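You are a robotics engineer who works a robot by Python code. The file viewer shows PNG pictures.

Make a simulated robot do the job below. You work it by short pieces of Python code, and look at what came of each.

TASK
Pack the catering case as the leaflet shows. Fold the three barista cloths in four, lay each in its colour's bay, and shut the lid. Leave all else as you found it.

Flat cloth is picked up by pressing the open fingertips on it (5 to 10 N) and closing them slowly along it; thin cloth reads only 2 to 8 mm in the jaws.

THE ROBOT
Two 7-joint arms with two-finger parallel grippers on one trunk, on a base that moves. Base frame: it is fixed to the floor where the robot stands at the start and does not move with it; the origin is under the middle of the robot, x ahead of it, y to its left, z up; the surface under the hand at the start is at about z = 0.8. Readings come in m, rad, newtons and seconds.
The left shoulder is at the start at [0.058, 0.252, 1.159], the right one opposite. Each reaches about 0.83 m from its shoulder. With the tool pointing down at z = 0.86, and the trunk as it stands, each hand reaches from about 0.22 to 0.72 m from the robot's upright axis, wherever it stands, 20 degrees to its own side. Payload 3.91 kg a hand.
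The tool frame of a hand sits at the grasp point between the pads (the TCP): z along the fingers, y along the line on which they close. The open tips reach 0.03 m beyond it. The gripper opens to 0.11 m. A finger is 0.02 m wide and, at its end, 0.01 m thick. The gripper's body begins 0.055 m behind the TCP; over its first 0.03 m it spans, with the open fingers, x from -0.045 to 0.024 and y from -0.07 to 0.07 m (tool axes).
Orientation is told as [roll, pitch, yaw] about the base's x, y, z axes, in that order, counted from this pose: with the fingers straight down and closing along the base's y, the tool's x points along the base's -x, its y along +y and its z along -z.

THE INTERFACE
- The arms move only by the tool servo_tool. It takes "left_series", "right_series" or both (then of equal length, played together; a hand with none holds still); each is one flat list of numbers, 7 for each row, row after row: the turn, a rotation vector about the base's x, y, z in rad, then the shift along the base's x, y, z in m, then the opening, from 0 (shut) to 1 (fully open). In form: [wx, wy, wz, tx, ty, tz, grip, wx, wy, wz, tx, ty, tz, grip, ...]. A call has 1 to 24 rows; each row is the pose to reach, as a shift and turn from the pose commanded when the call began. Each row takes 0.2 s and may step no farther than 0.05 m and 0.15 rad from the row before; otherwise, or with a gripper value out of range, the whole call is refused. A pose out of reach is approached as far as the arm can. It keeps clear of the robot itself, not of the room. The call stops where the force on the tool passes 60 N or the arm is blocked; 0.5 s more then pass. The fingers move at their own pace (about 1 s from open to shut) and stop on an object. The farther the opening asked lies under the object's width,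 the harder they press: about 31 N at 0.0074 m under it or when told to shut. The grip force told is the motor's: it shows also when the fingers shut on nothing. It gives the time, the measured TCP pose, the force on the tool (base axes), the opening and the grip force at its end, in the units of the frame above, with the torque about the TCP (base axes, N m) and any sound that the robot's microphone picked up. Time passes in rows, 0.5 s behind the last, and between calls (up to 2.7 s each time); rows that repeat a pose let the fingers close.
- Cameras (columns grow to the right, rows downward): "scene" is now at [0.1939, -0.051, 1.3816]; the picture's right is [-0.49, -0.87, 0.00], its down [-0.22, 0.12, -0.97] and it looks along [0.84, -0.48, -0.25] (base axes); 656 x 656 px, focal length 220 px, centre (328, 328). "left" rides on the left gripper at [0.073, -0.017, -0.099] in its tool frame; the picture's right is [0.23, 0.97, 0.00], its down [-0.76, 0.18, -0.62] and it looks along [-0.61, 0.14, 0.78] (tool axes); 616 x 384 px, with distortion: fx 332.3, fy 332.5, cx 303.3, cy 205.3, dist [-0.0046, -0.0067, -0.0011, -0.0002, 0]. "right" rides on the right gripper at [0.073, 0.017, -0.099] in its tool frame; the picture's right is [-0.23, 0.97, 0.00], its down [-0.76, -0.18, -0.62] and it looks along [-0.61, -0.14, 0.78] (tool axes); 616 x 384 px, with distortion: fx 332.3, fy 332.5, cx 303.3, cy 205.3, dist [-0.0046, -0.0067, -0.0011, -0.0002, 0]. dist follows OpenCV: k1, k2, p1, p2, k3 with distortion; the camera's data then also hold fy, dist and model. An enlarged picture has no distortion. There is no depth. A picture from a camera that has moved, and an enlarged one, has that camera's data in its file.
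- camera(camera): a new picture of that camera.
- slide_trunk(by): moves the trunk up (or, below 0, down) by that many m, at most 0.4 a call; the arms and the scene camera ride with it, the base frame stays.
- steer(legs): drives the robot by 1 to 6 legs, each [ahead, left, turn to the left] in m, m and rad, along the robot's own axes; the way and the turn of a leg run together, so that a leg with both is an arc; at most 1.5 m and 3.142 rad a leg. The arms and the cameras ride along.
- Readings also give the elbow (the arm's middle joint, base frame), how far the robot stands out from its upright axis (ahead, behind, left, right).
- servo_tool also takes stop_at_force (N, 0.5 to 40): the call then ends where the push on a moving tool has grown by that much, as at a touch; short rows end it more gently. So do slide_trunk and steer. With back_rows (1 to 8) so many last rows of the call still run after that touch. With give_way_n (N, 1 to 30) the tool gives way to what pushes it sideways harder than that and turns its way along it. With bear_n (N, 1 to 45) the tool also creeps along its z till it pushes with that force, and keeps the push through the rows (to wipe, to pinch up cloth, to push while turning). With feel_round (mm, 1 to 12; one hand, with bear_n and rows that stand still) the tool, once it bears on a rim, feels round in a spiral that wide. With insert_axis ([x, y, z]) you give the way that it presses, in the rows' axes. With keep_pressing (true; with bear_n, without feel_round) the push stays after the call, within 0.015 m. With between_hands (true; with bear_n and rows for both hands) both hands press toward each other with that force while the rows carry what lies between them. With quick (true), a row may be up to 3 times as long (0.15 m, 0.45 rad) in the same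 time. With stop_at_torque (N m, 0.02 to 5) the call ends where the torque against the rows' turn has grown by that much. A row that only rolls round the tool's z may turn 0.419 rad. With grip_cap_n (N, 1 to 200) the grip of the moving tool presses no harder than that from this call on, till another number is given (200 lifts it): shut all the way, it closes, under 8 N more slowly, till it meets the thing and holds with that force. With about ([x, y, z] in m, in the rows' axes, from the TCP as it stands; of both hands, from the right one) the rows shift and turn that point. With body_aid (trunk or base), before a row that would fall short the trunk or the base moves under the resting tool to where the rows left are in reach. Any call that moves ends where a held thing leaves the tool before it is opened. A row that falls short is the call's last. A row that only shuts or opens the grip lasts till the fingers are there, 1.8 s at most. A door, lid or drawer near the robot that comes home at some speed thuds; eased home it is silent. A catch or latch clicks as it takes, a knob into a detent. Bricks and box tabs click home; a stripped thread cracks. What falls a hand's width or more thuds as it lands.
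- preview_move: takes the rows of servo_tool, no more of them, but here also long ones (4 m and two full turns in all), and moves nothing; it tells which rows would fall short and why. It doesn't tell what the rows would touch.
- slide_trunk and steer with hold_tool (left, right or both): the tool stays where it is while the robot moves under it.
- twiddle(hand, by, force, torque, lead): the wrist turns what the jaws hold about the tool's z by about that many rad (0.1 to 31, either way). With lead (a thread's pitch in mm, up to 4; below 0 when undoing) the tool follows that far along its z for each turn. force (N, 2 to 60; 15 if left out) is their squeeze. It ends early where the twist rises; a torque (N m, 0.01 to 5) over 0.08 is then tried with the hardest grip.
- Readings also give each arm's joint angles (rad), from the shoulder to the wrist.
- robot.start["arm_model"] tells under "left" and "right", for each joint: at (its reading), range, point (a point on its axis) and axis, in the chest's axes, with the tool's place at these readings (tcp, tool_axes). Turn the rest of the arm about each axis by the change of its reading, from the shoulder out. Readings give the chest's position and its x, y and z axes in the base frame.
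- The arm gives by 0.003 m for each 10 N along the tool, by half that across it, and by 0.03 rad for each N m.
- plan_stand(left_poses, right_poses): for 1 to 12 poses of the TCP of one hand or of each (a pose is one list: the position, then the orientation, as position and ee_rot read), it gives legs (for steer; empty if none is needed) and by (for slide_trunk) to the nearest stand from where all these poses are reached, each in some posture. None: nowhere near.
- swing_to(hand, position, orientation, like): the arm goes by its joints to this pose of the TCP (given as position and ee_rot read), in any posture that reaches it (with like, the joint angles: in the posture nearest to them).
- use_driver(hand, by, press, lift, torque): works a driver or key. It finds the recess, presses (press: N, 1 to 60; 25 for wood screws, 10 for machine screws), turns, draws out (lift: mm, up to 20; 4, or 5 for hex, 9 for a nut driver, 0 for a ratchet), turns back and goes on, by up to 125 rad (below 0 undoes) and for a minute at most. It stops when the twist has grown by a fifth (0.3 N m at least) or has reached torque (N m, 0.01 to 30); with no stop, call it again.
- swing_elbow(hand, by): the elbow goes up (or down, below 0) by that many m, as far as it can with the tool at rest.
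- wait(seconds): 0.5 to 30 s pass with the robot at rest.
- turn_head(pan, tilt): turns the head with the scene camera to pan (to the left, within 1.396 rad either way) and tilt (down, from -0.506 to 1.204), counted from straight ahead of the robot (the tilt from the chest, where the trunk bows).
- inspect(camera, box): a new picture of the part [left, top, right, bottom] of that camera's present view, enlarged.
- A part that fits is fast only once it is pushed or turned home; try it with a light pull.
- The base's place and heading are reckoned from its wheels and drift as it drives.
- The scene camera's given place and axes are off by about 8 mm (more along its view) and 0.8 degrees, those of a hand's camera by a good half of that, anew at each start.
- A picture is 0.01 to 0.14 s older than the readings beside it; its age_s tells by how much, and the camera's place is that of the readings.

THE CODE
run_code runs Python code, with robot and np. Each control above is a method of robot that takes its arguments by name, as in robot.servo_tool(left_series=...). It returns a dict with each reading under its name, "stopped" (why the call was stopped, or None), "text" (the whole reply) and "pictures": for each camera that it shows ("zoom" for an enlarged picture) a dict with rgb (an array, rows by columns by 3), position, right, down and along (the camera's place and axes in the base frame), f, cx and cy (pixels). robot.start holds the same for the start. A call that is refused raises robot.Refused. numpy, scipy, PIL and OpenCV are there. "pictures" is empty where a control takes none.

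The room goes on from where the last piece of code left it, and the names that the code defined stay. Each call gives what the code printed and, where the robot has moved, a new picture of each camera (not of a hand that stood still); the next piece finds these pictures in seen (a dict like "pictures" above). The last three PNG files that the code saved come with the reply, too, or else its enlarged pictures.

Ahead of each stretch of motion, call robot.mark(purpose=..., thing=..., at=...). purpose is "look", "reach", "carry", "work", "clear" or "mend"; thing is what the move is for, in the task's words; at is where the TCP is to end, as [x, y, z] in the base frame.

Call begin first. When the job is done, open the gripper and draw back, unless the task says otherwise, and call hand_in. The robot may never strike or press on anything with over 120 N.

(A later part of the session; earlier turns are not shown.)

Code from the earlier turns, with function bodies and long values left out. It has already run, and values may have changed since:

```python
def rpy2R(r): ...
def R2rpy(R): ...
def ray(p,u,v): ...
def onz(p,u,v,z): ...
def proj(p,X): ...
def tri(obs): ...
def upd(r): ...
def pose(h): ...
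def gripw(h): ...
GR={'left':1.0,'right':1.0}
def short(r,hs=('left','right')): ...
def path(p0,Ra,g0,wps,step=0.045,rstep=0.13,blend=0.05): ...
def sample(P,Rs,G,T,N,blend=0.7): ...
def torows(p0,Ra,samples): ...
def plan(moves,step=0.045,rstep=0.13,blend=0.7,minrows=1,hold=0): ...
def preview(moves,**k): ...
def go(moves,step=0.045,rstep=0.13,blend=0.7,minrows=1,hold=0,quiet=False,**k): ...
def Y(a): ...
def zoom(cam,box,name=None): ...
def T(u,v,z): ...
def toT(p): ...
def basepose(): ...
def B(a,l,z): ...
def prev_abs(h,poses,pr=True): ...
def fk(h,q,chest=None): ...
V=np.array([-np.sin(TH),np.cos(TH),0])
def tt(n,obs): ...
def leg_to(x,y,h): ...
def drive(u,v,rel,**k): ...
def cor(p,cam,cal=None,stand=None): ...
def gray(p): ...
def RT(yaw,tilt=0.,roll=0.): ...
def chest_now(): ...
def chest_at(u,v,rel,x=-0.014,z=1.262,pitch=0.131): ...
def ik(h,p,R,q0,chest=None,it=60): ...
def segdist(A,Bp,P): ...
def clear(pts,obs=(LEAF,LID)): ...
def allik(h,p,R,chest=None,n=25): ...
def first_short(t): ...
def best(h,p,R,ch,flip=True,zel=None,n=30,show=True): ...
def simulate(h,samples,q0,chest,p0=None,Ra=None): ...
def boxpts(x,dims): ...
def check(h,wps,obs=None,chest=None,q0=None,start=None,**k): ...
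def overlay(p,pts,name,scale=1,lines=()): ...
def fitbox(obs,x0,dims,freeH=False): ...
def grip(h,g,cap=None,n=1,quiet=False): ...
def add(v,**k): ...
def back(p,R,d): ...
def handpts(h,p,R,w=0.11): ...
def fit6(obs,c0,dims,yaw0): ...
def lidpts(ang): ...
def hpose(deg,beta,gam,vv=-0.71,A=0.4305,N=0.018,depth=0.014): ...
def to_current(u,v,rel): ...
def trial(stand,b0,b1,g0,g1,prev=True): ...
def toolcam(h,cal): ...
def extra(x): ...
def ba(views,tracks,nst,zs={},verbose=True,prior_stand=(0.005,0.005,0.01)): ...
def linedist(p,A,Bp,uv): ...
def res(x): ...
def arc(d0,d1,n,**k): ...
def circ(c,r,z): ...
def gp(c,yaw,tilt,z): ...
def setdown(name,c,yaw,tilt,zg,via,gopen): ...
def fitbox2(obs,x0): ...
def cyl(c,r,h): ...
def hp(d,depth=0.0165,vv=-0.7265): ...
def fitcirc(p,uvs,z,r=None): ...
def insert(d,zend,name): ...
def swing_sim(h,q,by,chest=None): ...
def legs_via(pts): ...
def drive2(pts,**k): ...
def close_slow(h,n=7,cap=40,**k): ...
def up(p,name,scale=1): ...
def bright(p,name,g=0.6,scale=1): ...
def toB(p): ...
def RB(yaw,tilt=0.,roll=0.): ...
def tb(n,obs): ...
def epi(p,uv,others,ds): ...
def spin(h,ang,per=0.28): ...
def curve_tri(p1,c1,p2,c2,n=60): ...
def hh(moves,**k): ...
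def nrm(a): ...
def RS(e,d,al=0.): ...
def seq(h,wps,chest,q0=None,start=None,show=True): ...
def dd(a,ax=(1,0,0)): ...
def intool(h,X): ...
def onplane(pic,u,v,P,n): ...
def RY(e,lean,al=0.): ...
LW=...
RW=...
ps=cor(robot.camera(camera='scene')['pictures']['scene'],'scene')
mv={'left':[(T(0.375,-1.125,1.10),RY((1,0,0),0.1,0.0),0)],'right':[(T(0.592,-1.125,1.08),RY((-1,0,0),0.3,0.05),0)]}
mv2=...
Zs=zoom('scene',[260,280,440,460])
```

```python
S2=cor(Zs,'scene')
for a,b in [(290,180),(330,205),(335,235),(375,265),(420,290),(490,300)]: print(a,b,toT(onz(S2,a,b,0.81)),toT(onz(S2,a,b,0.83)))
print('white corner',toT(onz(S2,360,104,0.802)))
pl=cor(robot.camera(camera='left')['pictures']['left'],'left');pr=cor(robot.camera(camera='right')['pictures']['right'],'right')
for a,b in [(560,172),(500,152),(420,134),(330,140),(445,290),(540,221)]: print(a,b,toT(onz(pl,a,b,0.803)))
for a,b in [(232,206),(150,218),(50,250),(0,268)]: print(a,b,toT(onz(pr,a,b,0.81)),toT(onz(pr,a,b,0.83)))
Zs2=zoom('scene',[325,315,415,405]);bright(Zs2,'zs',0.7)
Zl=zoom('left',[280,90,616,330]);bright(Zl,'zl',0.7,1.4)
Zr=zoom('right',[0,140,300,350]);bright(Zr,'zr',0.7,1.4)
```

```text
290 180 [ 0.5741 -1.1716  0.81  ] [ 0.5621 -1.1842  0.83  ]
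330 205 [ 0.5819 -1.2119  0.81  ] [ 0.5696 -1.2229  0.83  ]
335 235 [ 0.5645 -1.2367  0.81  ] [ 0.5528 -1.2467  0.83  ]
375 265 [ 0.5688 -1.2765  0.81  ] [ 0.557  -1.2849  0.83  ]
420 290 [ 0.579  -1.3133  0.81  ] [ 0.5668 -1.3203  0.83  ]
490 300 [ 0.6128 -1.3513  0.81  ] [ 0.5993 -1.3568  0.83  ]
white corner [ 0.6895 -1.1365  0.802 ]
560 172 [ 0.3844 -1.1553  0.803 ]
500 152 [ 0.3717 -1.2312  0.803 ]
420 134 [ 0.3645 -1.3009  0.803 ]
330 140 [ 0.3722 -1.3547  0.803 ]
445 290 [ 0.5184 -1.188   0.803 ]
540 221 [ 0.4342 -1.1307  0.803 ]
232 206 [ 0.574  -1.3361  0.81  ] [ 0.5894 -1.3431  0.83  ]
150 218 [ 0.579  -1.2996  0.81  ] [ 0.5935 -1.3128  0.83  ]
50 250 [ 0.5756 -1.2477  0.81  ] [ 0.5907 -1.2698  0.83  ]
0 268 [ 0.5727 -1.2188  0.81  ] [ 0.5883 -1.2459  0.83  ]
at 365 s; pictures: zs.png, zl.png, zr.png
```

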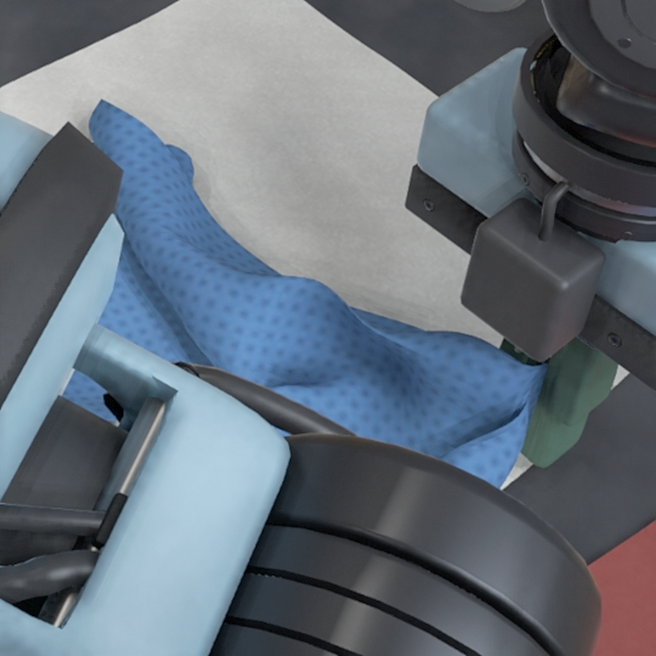

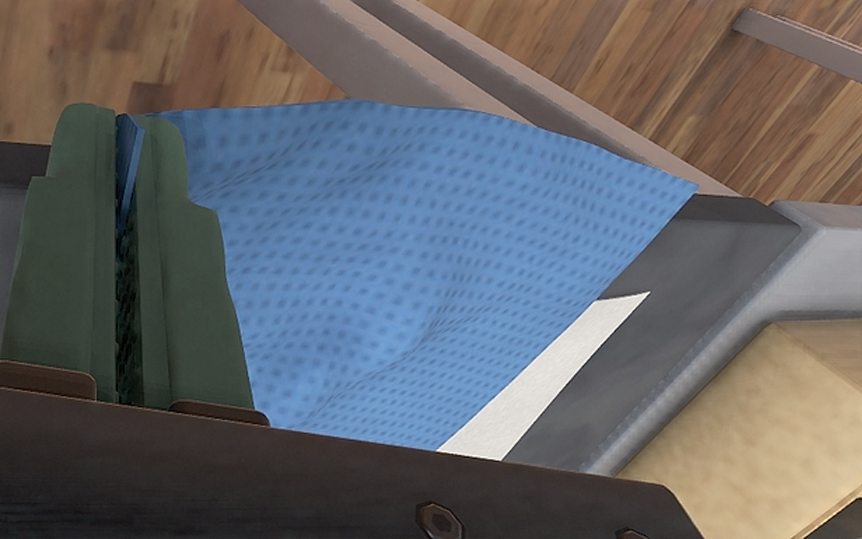

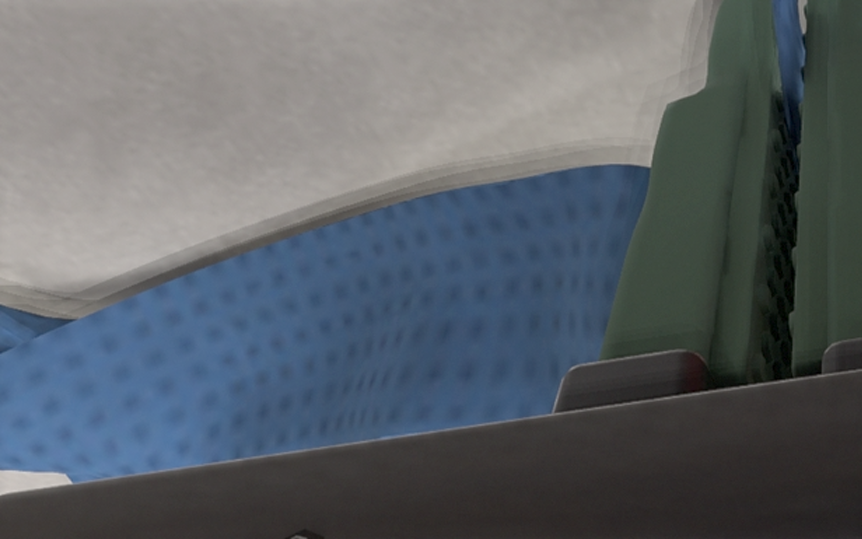

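```python
p,R=pose('right')
wr=[(p+[0,0,0.002],R,0.22),(T(0.60,-1.385,0.875),R,0.3),(T(0.585,-1.40,0.905),RY((-1,0,0),0.0,-0.1),0.35)]
robot.mark(purpose='clear',thing='blue barista cloth',at=list(map(float,wr[-1][0])))
r=grip('right',0.22,quiet=True)
r=go({'right':wr[1:]},step=0.02)
Zs2=zoom('scene',[325,315,425,415]);bright(Zs2,'zs',0.7)
pr=robot.camera(camera='right')['pictures']['right'];bright(pr,'zr',0.6,1.5)
```

```text
right: p=[ 0.0061 -1.5186  0.905 ] rpy=[0.    0.097 2.751] F=[0.2, 0.2, 0.0] T=[-0.04, -0.01, 0.0] w=0.0386 gf=0.1 q=[2.056, 0.749, -1.785, 2.047, 1.428, -1.447, -0.935] el=[0.0305, -1.8103, 1.1492]
t=367.2 base=[-0.4738, -1.5671, 0.503] chest=[-0.4356, -1.5454, 1.1576] trunk=[-0.411, 0.104] stopped=None
  right joints allow a turn about the tool's z of: [4.014, -2.094]
at 367 s; pictures: scene, right, zs.png, zr.png
```

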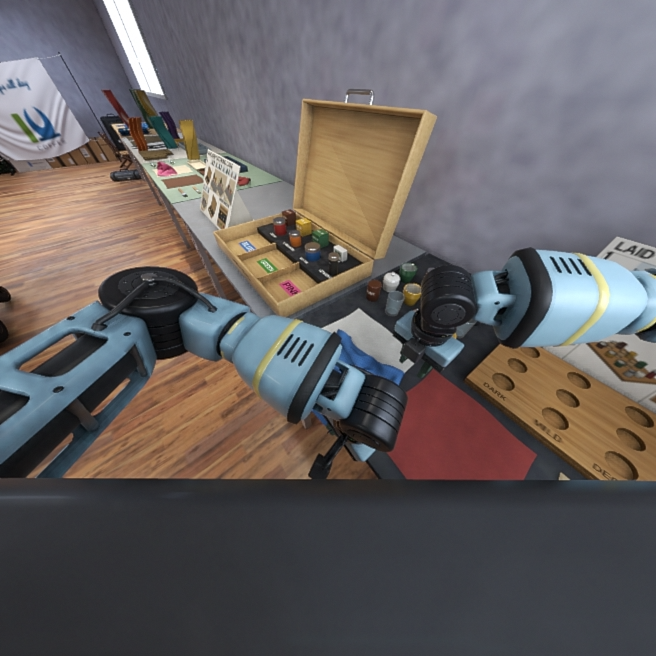

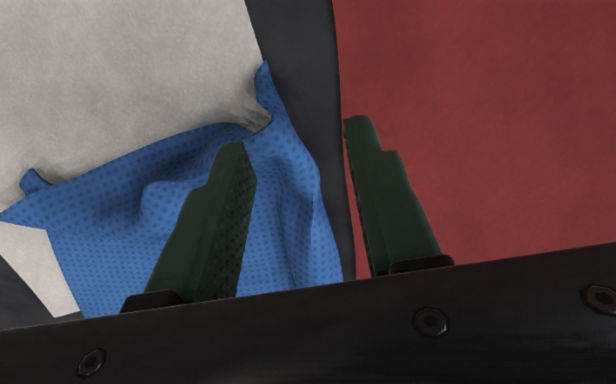

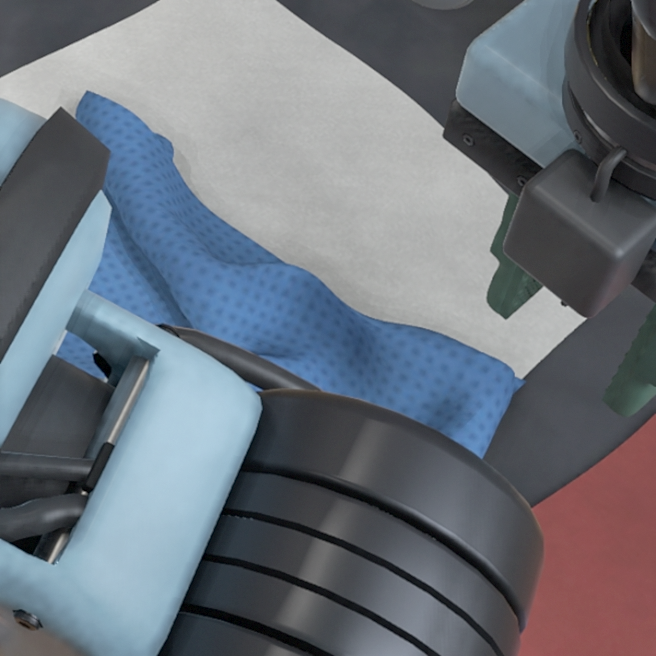

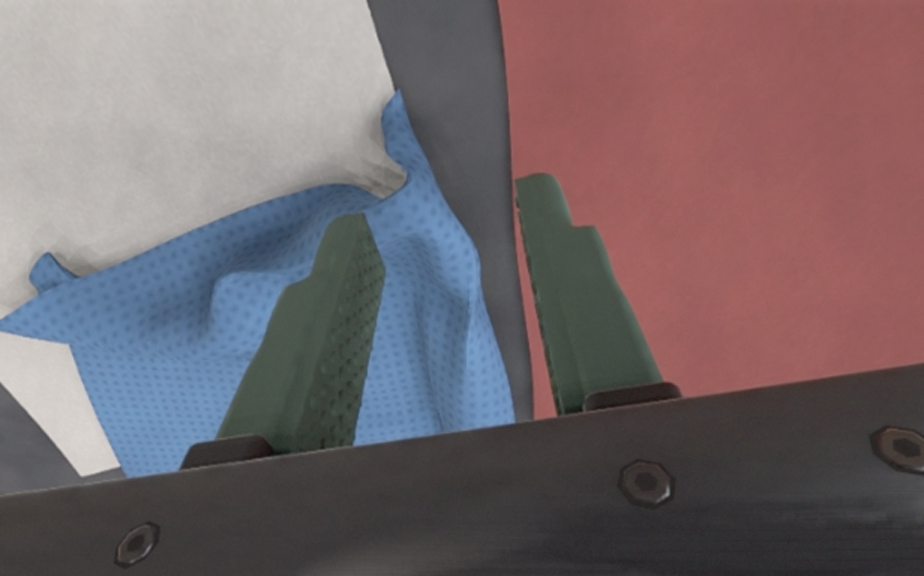

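```python
Zr=zoom('right',[170,45,370,200]);bright(Zr,'zr',0.6,1.6)
Zs2=zoom('scene',[375,350,415,390]);bright(Zs2,'zs',0.7)
R2=cor(Zr,'right');S2=cor(Zs2,'scene');pr=cor(pr,'right')
for a,b in [(400,90),(383,110),(385,150),(407,175),(390,195),(345,184),(475,250),(490,330),(515,420),(0,320),(47,253)]: print(a,b,toT(onz(pr,a/1.5,b/1.5,0.803)),toT(onz(pr,a/1.5,b/1.5,0.825)))
```

```text
400 90 [ 0.6147 -1.379   0.803 ] [ 0.6178 -1.3824  0.825 ]
383 110 [ 0.6094 -1.3706  0.803 ] [ 0.6131 -1.375   0.825 ]
385 150 [ 0.5949 -1.3669  0.803 ] [ 0.6002 -1.3716  0.825 ]
407 175 [ 0.5833 -1.3726  0.803 ] [ 0.5898 -1.3767  0.825 ]
390 195 [ 0.5767 -1.3633  0.803 ] [ 0.584  -1.3684  0.825 ]
345 184 [ 0.5853 -1.3466  0.803 ] [ 0.5916 -1.3536  0.825 ]
475 250 [ 0.5441 -1.3926  0.803 ] [ 0.555  -1.3945  0.825 ]
490 330 [ 0.4998 -1.3908  0.803 ] [ 0.5156 -1.3929  0.825 ]
515 420 [ 0.436  -1.3927  0.803 ] [ 0.4589 -1.3946  0.825 ]
0 320 [ 0.5579 -1.1538  0.803 ] [ 0.5673 -1.1822  0.825 ]
47 253 [ 0.5851 -1.2027  0.803 ] [ 0.5914 -1.2256  0.825 ]
at 367 s; pictures: zr.png, zs.png
```

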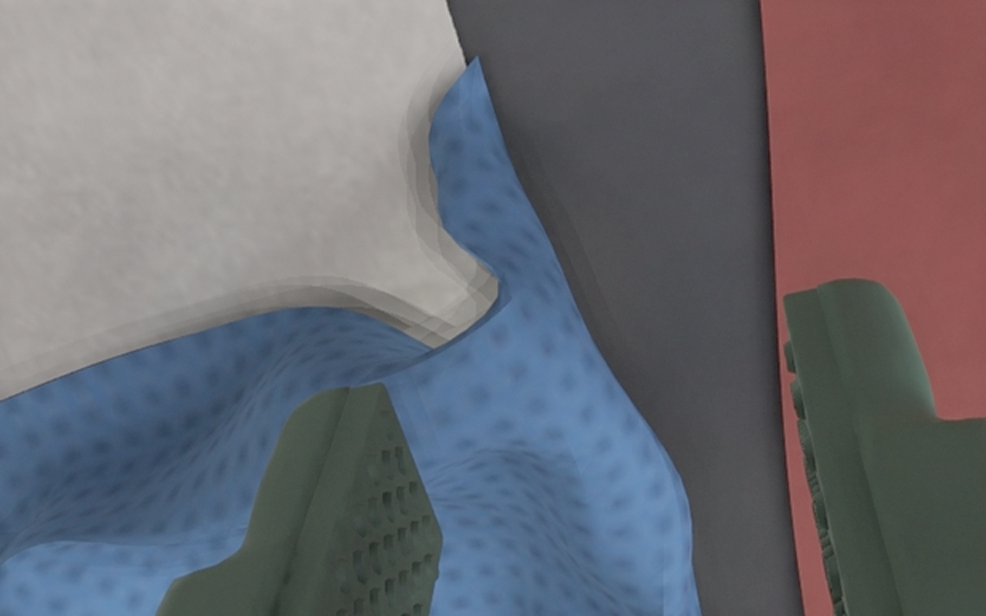

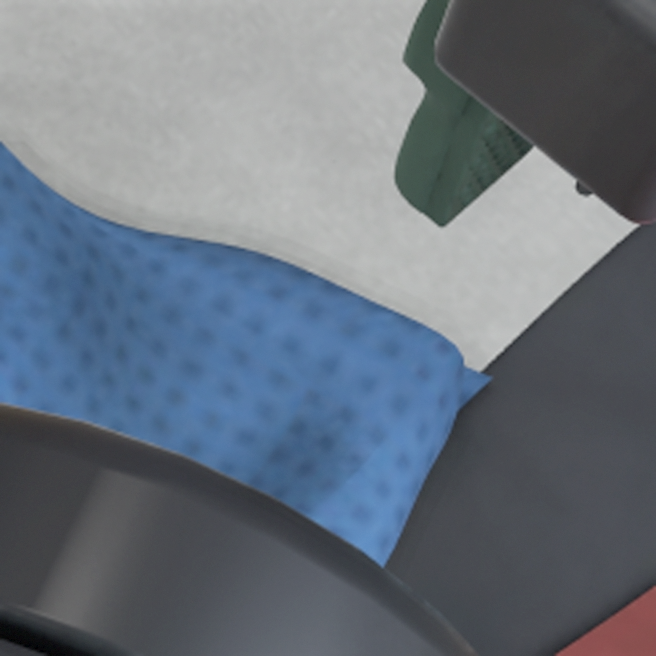

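```python
def curve_T(p1,c1,p2,c2,n=40):
    c2=np.array(c2,float);s=np.r_[0,np.cumsum(np.linalg.norm(np.diff(c2,axis=0),axis=1))]
    ss=np.linspace(0,s[-1],n*5);cc=np.c_[np.interp(ss,s,c2[:,0]),np.interp(ss,s,c2[:,1])]
    out=[]
    for a in c1:
        best=min(((np.abs(np.array(e)).sum(),X,b) for b in cc for X,e in [tri([(p1,*a),(p2,*b)])]),key=lambda t:t[0])
        out.append(best[1]);print(np.round(a),np.round(best[2]),toT(best[1]),round(best[0],1))
    return out
tt('tip',[(R2,478/1.6,57/1.6),(S2,493,378)])
print('AB');E=curve_T(R2,np.array([(510,160),(560,265),(610,370),(680,475),(692,560)])/1.6,S2,[(493,378),(458,412),(425,480),(385,565),(350,640)])
print('AD');E=curve_T(R2,np.array([(498,285),(470,330),(430,350),(320,307),(200,330),(0,400)])/1.6,S2,[(465,370),(455,345),(400,315),(300,268),(230,243),(130,228),(60,195),(0,142)])
```

```text
tip [ 0.6152 -1.3832  0.8006] [array([19.9, -6.7]), array([-22.5, -21.2])]
AB
[319. 100.] [458. 412.] [ 0.6019 -1.3848  0.8065] 71.4
[350. 166.] [458. 412.] [ 0.5906 -1.3892  0.8236] 57.9
[381. 231.] [458. 412.] [ 0.5804 -1.3932  0.8392] 44.7
[425. 297.] [459. 411.] [ 0.5707 -1.3982  0.8543] 12.0
[432. 350.] [458. 412.] [ 0.5642 -1.3991  0.8639] 29.4
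AD
[311. 178.] [399. 314.] [ 0.5917 -1.3778  0.8314] 0.3
[294. 206.] [362. 297.] [ 0.5877 -1.3731  0.8345] 1.0
[269. 219.] [324. 279.] [ 0.586  -1.367   0.8338] 0.3
[200. 192.] [234. 244.] [ 0.5902 -1.3494  0.8177] 0.8
[125. 206.] [ 84. 207.] [ 0.5864 -1.3243  0.8018] 0.4
[  0. 250.] [  0. 142.] [ 0.584  -1.3011  0.8095] 100.1
at 367 s; pictures: none, as the robot has not moved
```

```python
yaw=np.arctan2(-0.87,-0.5)+2*np.pi
Rp=RT(yaw,0)
print(toT(Rp[:,1]))
pp=T(0.606,-1.3825,0.8305)
wr=[(T(0.612,-1.408,0.872),Rp,0.42),(T(0.607,-1.386,0.838),Rp,0.42)]
check('right',wr)
robot.mark(purpose='reach',thing='blue barista cloth',at=list(map(float,pp)))
r=go({'right':wr},step=0.015,blend=0.5,quiet=True)
r=go({'right':[(pp-[0,0,0.003],Rp,0.42)]},step=0.004,stop_at_force=4)
print(toT(pose('right')[0]))
Zr=zoom('right',[170,40,470,260]);bright(Zr,'zr',0.6,1.5)
Zs2=zoom('scene',[365,340,435,410]);bright(Zs2,'zs',0.7)
```

```text
[ 0.867  -0.4983  0.    ]
rows 10 hand/arm clearance {'leaf': (0.919, 0.954), 'lid': (0.343, 0.411), 'wall': (0.544, 0.594)} max err 0.0002 q end [ 1.96  0.73 -1.86  1.87  1.42 -1.27 -2.13] elbow [ 0.7171 -1.6583  1.1233]
right: p=[ 0.0333 -1.5109  0.8344] rpy=[-0.002  0.003 -2.488] F=[0.3, -0.7, 1.8] T=[0.02, 0.01, -0.02] w=0.0451 gf=0.1 q=[1.948, 0.721, -1.859, 1.854, 1.417, -1.265, -2.129] el=[0.0321, -1.8028, 1.1179]
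t=371.3 base=[-0.4738, -1.5671, 0.503] chest=[-0.4359, -1.5454, 1.1574] trunk=[-0.411, 0.103] stopped=stopped in row 3 (right hand): the force on the tool changed by as much as was asked; the commanded pose now lies on the row's line, as far along as the tool got
  right joints allow a turn about the tool's z of: [5.236, -0.873]
  stopped in row 3 (right hand): the force on the tool changed by as much as was asked; the commanded pose now lies on the row's line, as far along as the tool got
[ 0.6066 -1.3842  0.8344]
at 371 s; pictures: scene, right, zr.png, zs.png
```

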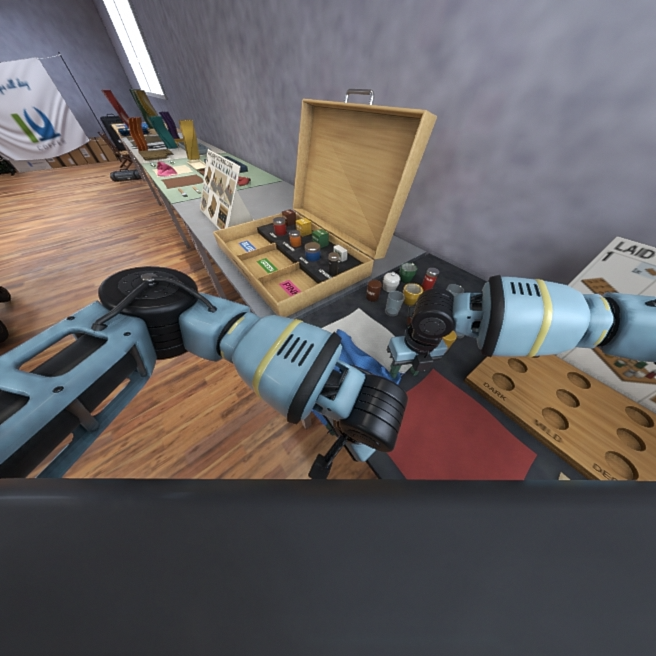

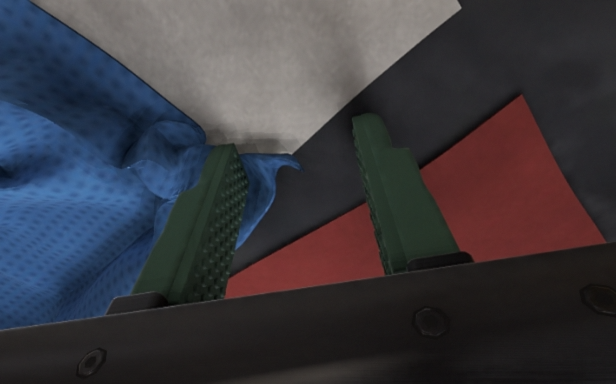

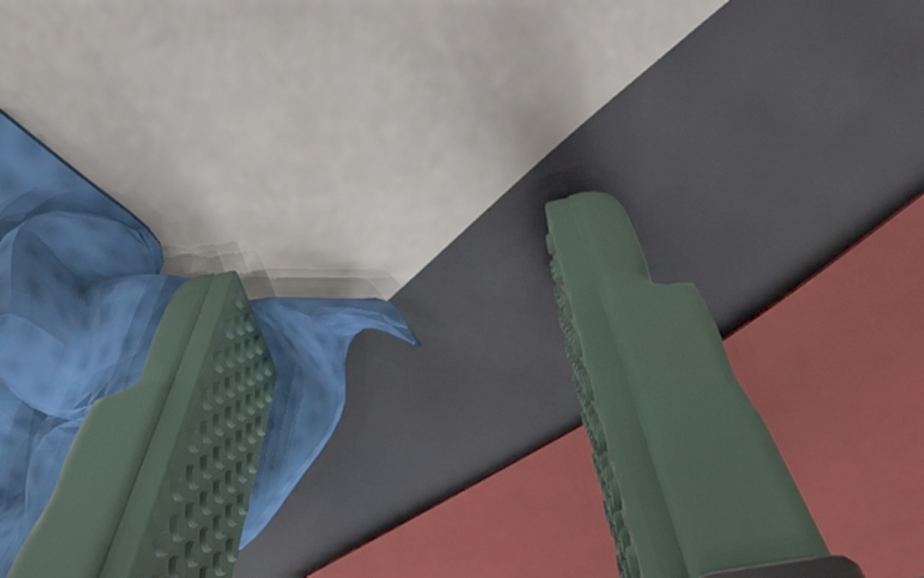

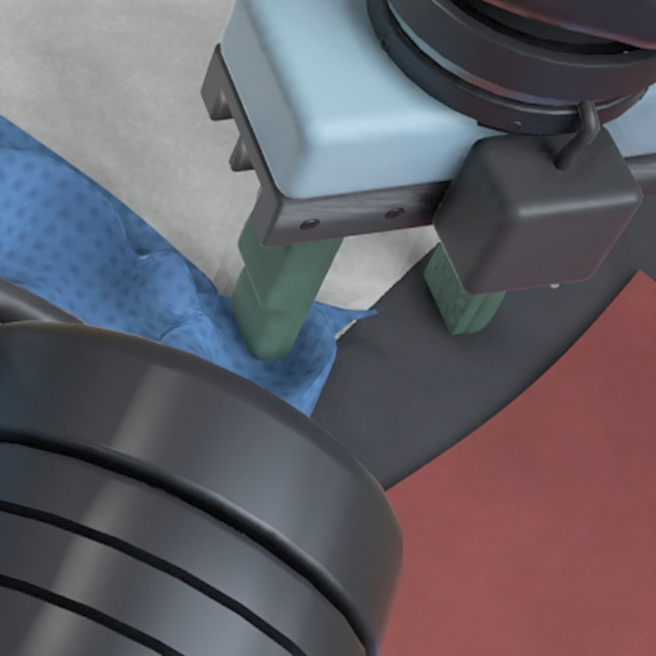

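```python
robot.mark(purpose='reach',thing='blue barista cloth',at=list(map(float,pose('right')[0])))
rows=[]
for g in (0.28,0.14,0.0): rows+=[0,0,0,0,0,0,g]
r=upd(robot.servo_tool(right_series=rows,bear_n=4,grip_cap_n=40));GR['right']=0;short(r,['right']);print(toT(pose('right')[0]))
Zr=zoom('right',[170,40,470,260]);bright(Zr,'zr',0.6,1.5)
Zs2=zoom('scene',[365,340,435,410]);bright(Zs2,'zs',0.7)
```

```text
right: p=[ 0.0329 -1.5109  0.834 ] rpy=[-0.002 -0.001 -2.487] F=[-2.8, 0.1, 3.1] T=[0.04, 0.12, -0.07] w=0.0041 gf=7.0 q=[1.941, 0.723, -1.852, 1.852, 1.419, -1.267, -2.135] el=[0.0313, -1.804, 1.121]
t=381.9 base=[-0.4738, -1.5671, 0.503] chest=[-0.4358, -1.5453, 1.1574] trunk=[-0.411, 0.103] stopped=None
  right joints allow a turn about the tool's z of: [5.236, -0.873]
[ 0.6062 -1.3843  0.834 ]
at 382 s; pictures: scene, right, zr.png, zs.png
```

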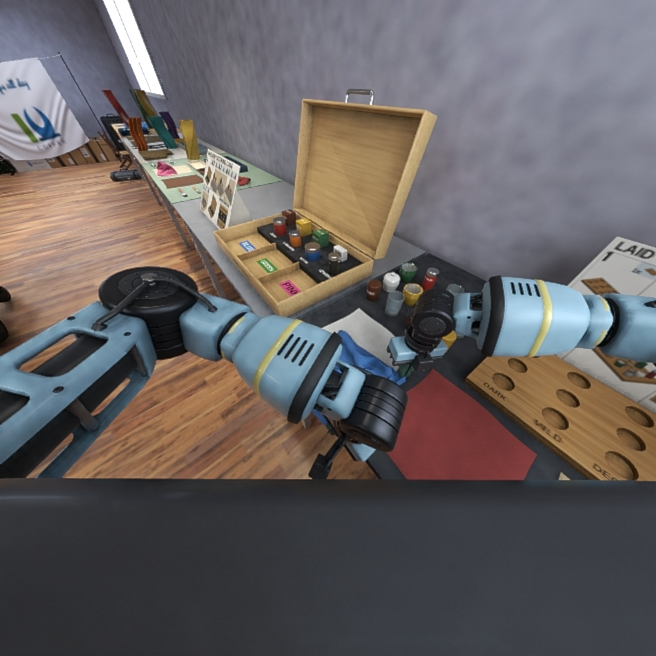

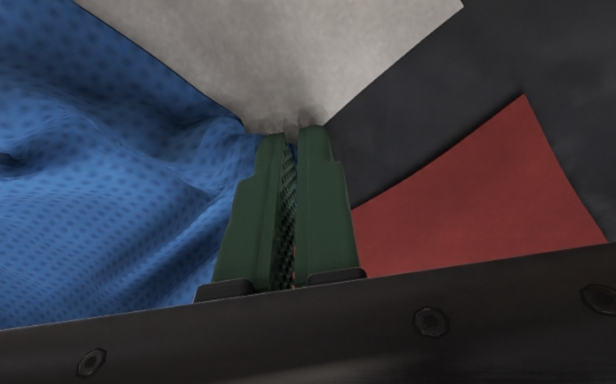

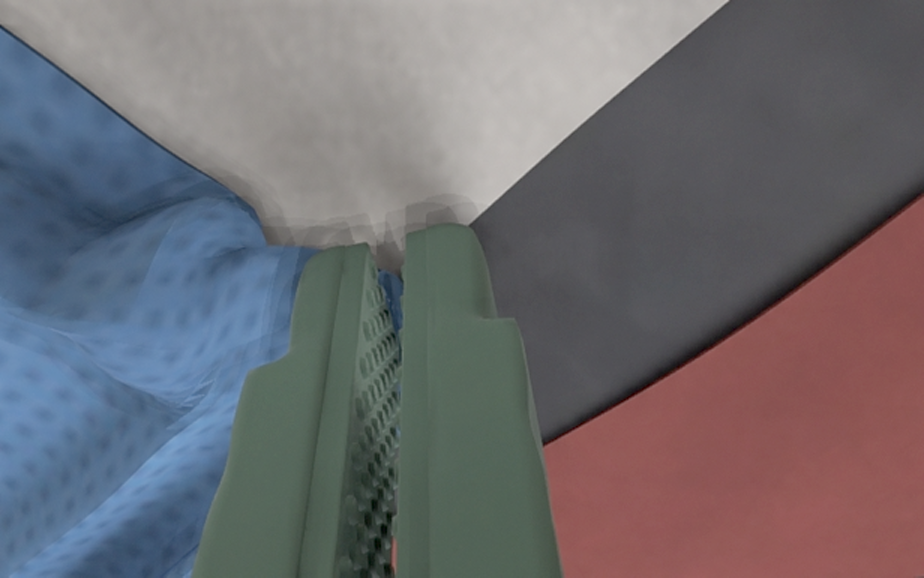

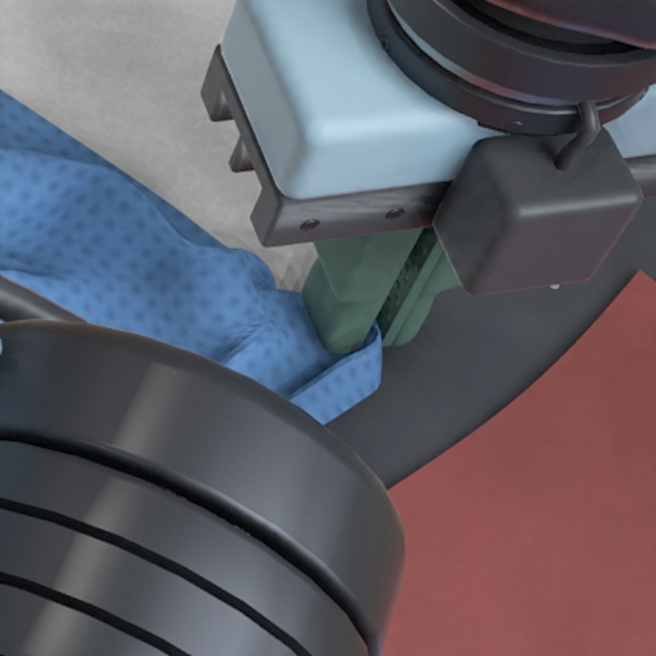

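```python
p,R=pose('right')
robot.mark(purpose='work',thing='blue barista cloth',at=list(map(float,T(0.60,-1.385,0.86))))
r=go({'right':[(p+[0,0,0.001],R,0),(T(0.60,-1.385,0.86),R,0)]},step=0.008,blend=0.3)
Zr=zoom('right',[170,40,470,260]);bright(Zr,'zr',0.6,1.5)
Zs2=zoom('scene',[365,340,435,410]);bright(Zs2,'zs',0.7)
```

```text
right: p=[ 0.0277 -1.5078  0.8588] rpy=[ 0.     0.003 -2.488] F=[0.3, -0.2, -0.8] T=[0.01, 0.01, 0.0] w=0.0028 gf=3.4 q=[1.979, 0.731, -1.826, 1.895, 1.447, -1.314, -2.11] el=[0.0335, -1.8057, 1.1272]
t=383.1 base=[-0.4738, -1.5671, 0.503] chest=[-0.4357, -1.5452, 1.1574] trunk=[-0.411, 0.103] stopped=None
  right joints allow a turn about the tool's z of: [5.061, -0.873]
at 383 s; pictures: scene, right, zr.png, zs.png
```

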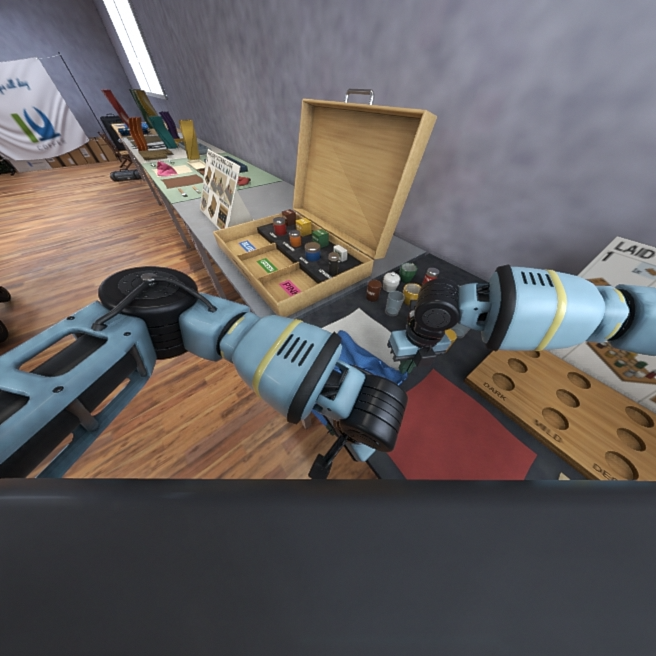

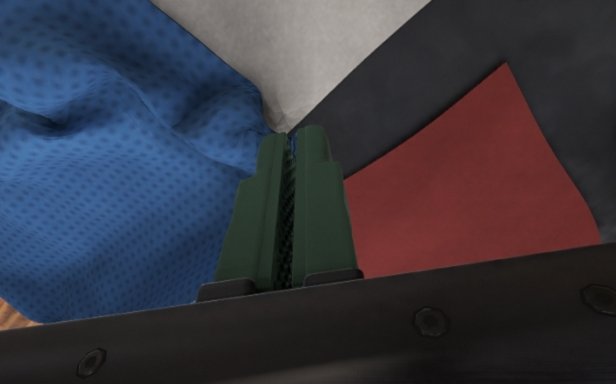

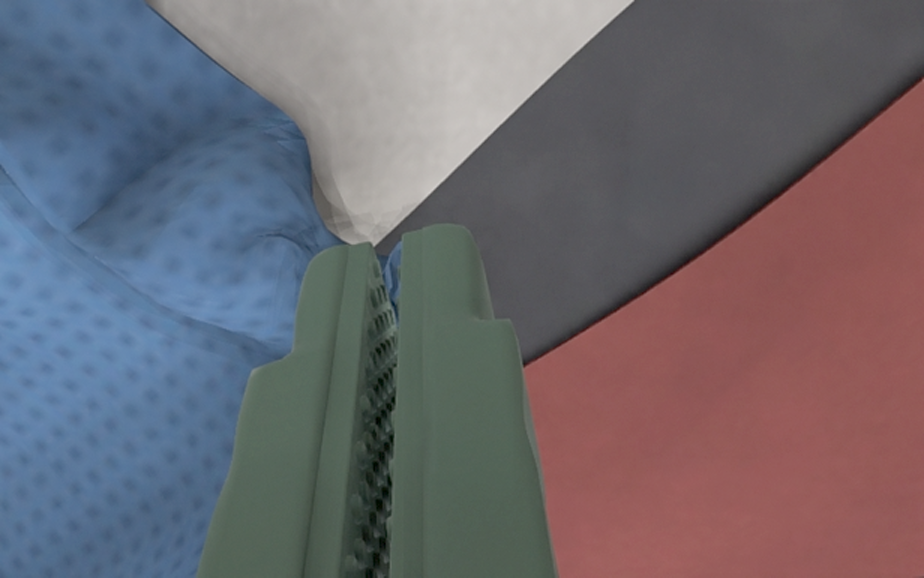

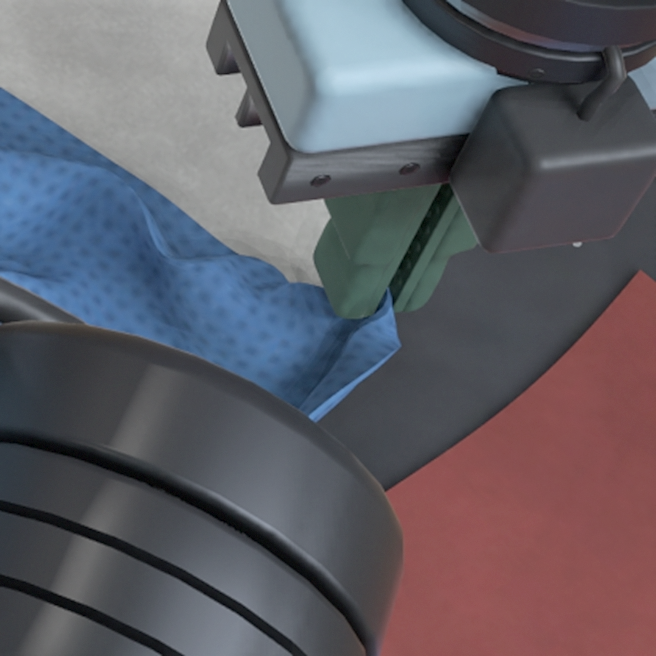

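```python
r=grip('right',0,cap=200)
```

```text
right: p=[ 0.0277 -1.5078  0.8588] rpy=[ 0.     0.003 -2.488] F=[0.4, -0.2, 0.2] T=[0.0, 0.0, -0.01] w=0.0028 gf=3.0 q=[1.979, 0.731, -1.826, 1.894, 1.447, -1.314, -2.11] el=[0.0335, -1.8057, 1.1272]
t=383.4 base=[-0.4738, -1.5671, 0.503] chest=[-0.4356, -1.5453, 1.1574] trunk=[-0.411, 0.103] stopped=None
  right joints allow a turn about the tool's z of: [5.061, -0.873]
at 383 s; pictures: scene
```

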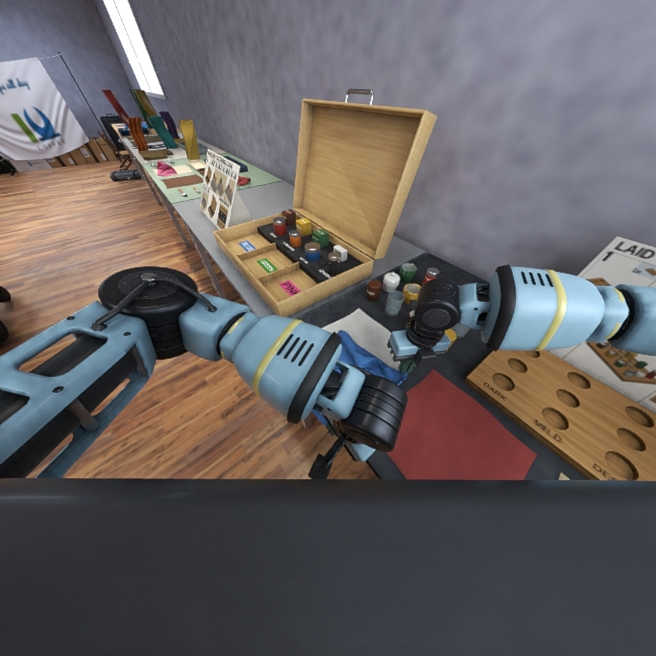

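```python
mv={'left':[(T(0.378,-1.35,0.97),RY((1,0,0),0.1,-0.05),0),(T(0.378,-1.30,1.10),RY((1,0,0),0.0,-0.05),0)],
    'right':[(T(0.592,-1.35,0.985),RT(3.5,0.1),0),(T(0.597,-1.30,1.12),RY((-1,0,0),0.0,0.3),0)]}
hh(mv)
robot.mark(purpose='work',thing='blue barista cloth',at=list(map(float,mv['right'][-1][0])))
r=go(mv,step=0.025,blend=1.5)
Zs=zoom('scene',[270,220,450,400]);bright(Zs,'zs',0.8)
```

```text
hand-hand gap, pinch distance [(0.068, 0.223), (0.062, 0.221), (0.058, 0.219), (0.054, 0.217), (0.052, 0.216), (0.052, 0.215), (0.058, 0.214), (0.067, 0.215), (0.079, 0.216)]
left: p=[-0.1469 -1.3477  1.1019] rpy=[ 0.002  0.047 -0.391] F=[-0.3, -0.2, 0.0] T=[0.02, -0.03, 0.0] w=0.0017 gf=31.3 q=[2.279, 0.328, -1.417, 1.871, 1.909, -1.759, 0.698] el=[-0.3038, -1.0994, 1.2396]
right: p=[ 0.0566 -1.4311  1.12  ] rpy=[-0.001 -0.301  2.759] F=[0.2, -0.2, 1.2] T=[0.0, -0.04, 0.01] w=0.0028 gf=3.3 q=[2.313, 0.522, -1.571, 1.379, 2.094, -1.696, -1.328] el=[0.0228, -1.7408, 1.2369]
t=386.3 base=[-0.4738, -1.5672, 0.503] chest=[-0.4355, -1.5453, 1.1575] trunk=[-0.411, 0.103] stopped=None
  left joints allow a turn about the tool's z of: [3.665, -2.618]
  right joints allow a turn about the tool's z of: [4.712, -1.745]
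at 387 s; pictures: scene, right, left, zs.png
```

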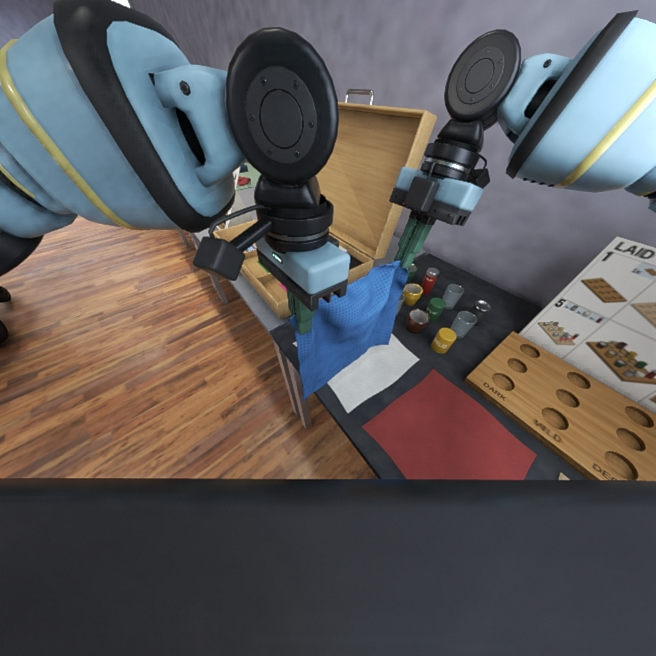

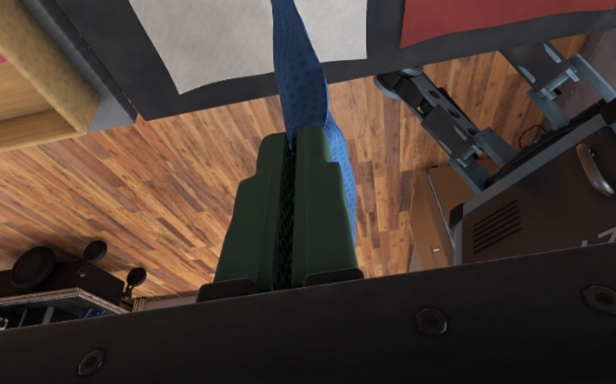

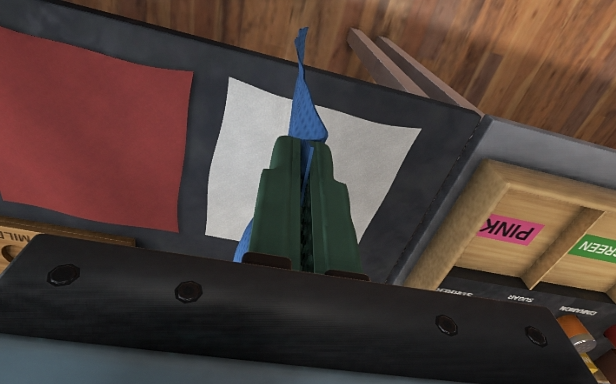

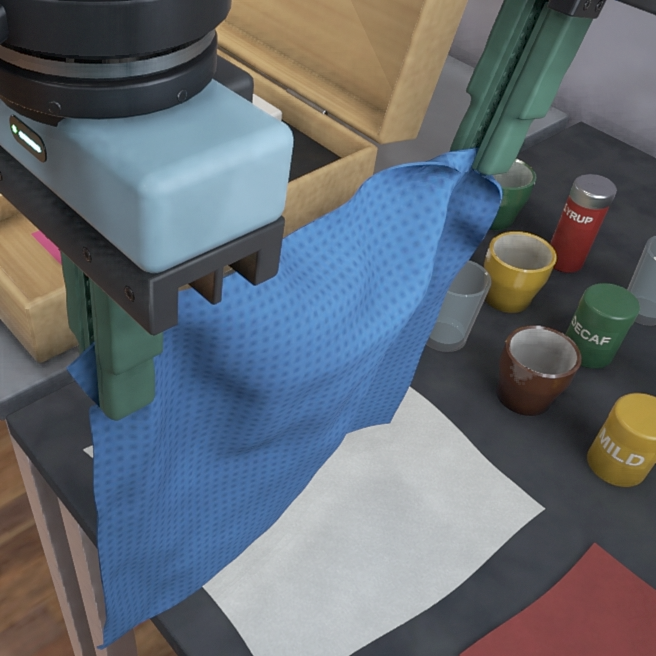

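```python
Zs=zoom('scene',[270,230,450,410]);bright(Zs,'zs',0.8)
Zl=zoom('left',[230,10,390,110]);bright(Zl,'zl',0.8)
Zr=zoom('right',[220,0,380,160]);bright(Zr,'zr',0.8)
print(toT(pose('left')[0]),toT(pose('right')[0]))
```

```text
[ 0.3778 -1.302   1.1019] [ 0.5977 -1.3015  1.12  ]
at 389 s; pictures: zs.png, zl.png, zr.png
```

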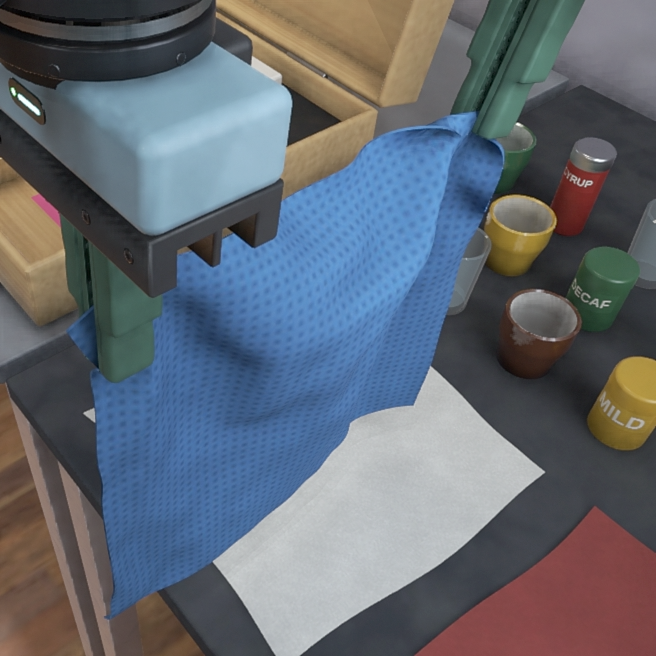

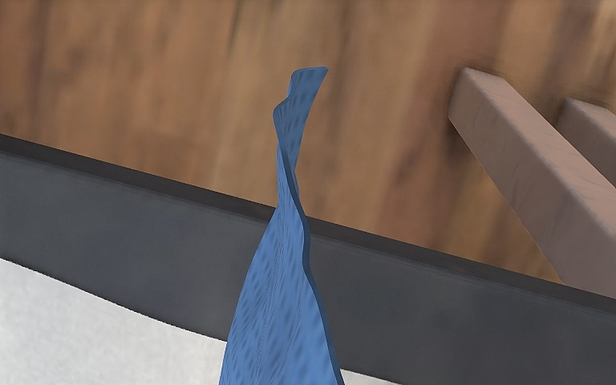

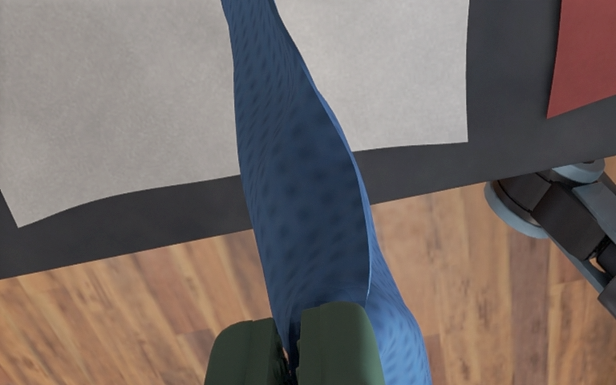

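```python
S2=cor(Zs,'scene');L2=cor(Zl,'left');R2=cor(Zr,'right')
tt('C',[(S2,106,618),(L2,328,68)])
for nm,a,b in [('C',106,618),('e1',215,562),('e2',300,490),('e3',350,423),('D',414,405),('side',470,245),('side2',503,160),('top',380,140),('top2',280,205),('Bcorner',68,330)]:
    print(nm,[np.round(toT(onplane(S2,a,b,T(0,vv,0),V)),3) for vv in (-1.29,-1.30,-1.31)])
```

```text
C [ 0.352  -1.2871  0.8311] [array([-1.1,  0.7]), array([-1.1,  3.1])]
C [array([ 0.352, -1.29 ,  0.838]), array([ 0.348, -1.3  ,  0.862]), array([ 0.344, -1.31 ,  0.886])]
e1 [array([ 0.437, -1.29 ,  0.806]), array([ 0.429, -1.3  ,  0.831]), array([ 0.421, -1.31 ,  0.857])]
e2 [array([ 0.515, -1.29 ,  0.82 ]), array([ 0.503, -1.3  ,  0.845]), array([ 0.49, -1.31,  0.87])]
e3 [array([ 0.557, -1.29 ,  0.865]), array([ 0.542, -1.3  ,  0.887]), array([ 0.528, -1.31 ,  0.91 ])]
D [array([ 0.634, -1.29 ,  0.823]), array([ 0.616, -1.3  ,  0.848]), array([ 0.598, -1.31 ,  0.872])]
side [array([ 0.641, -1.29 ,  0.98 ]), array([ 0.622, -1.3  ,  0.997]), array([ 0.604, -1.31 ,  1.014])]
side2 [array([ 0.647, -1.29 ,  1.041]), array([ 0.628, -1.3  ,  1.054]), array([ 0.609, -1.31 ,  1.068])]
top [array([ 0.531, -1.29 ,  1.101]), array([ 0.518, -1.3  ,  1.112]), array([ 0.505, -1.31 ,  1.123])]
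top2 [array([ 0.471, -1.29 ,  1.094]), array([ 0.461, -1.3  ,  1.105]), array([ 0.451, -1.31 ,  1.116])]
Bcorner [array([ 0.363, -1.29 ,  1.087]), array([ 0.358, -1.3  ,  1.098]), array([ 0.353, -1.31 ,  1.109])]
at 389 s; pictures: none, as the robot has not moved
```

```python
def both(v,zl,leanL=0.,leanR=0.,alR=0.2,uL=0.378,uR=0.594,dzR=0.018):
    return (T(uL,v,zl),RY((1,0,0),leanL,-0.05),0),(T(uR,v,zl+dzR),RY((-1,0,0),leanR,alR),0)
W=[both(-1.285,1.065,-0.05,-0.05,0.25),both(-1.215,1.0,-0.15,-0.1),both(-1.14,0.93,0.0,0.1,0.15)]
mv={'left':[w[0] for w in W],'right':[w[1] for w in W]}
hh(mv);seq('left',mv['left'],chest_now());seq('right',mv['right'],chest_now())
robot.mark(purpose='work',thing='blue barista cloth',at=list(map(float,mv['left'][-1][0])))
r=go(mv,step=0.018,blend=0.8)
Zs=zoom('scene',[270,260,430,420]);bright(Zs,'zs',0.8)
```

```text
hand-hand gap, pinch distance [(0.07, 0.215), (0.066, 0.214), (0.064, 0.214), (0.061, 0.215), (0.059, 0.215), (0.056, 0.215)]
   l [ 0.378 -1.285  1.065] err 0.000 mg 0.27 [ 2.2   0.37 -1.45  1.88  1.86 -1.71  0.64] el [ 0.13 -1.12  1.21] wr [ 0.39 -1.28  1.25]
   l [ 0.378 -1.215  1.   ] err 0.000 mg 0.31 [ 2.05  0.49 -1.5   1.76  1.78 -1.64  0.39] el [ 0.09 -1.1   1.16] wr [ 0.39 -1.19  1.19]
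   l [ 0.378 -1.14   0.93 ] err 0.000 mg 0.38 [ 1.99  0.52 -1.61  1.65  1.55 -1.56  0.23] el [ 0.08 -1.1   1.14] wr [ 0.39 -1.14  1.12]
   r [ 0.594 -1.285  1.083] err 0.000 mg 0.32 [ 2.28  0.46 -1.62  1.35  2.04 -1.67 -1.32] el [ 0.68 -1.58  1.23] wr [ 0.64 -1.28  1.27]
   r [ 0.594 -1.215  1.018] err 0.000 mg 0.34 [ 2.17  0.2  -1.69  0.97  1.95 -1.66 -1.47] el [ 0.63 -1.51  1.2 ] wr [ 0.63 -1.2   1.2 ]
   r [ 0.594 -1.14   0.948] err 0.000 mg 0.39 [ 2.04  0.02 -1.71  0.68  1.84 -1.41 -1.62] el [ 0.59 -1.46  1.15] wr [ 0.62 -1.16  1.13]
left: p=[-0.0839 -1.1966  0.9276] rpy=[-0.005  0.048 -0.393] F=[0.4, -0.4, -0.2] T=[-0.02, -0.01, 0.01] w=0.0017 gf=30.6 q=[1.993, 0.522, -1.621, 1.639, 1.559, -1.555, 0.222] el=[-0.3413, -1.0464, 1.138]
right: p=[ 0.1132 -1.2775  0.9476] rpy=[-0.103 -0.155  2.762] F=[-0.1, 0.3, -0.6] T=[-0.01, 0.0, 0.01] w=0.0028 gf=3.4 q=[2.028, 0.014, -1.667, 0.667, 1.812, -1.421, -1.62] el=[-0.0184, -1.5763, 1.1481]
t=392.7 base=[-0.4737, -1.5671, 0.503] chest=[-0.435, -1.5458, 1.1561] trunk=[-0.411, 0.103] stopped=None
  left joints allow a turn about the tool's z of: [3.142, -2.793]
  right joints allow a turn about the tool's z of: [4.712, -1.396]
at 393 s; pictures: scene, right, left, zs.png
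```

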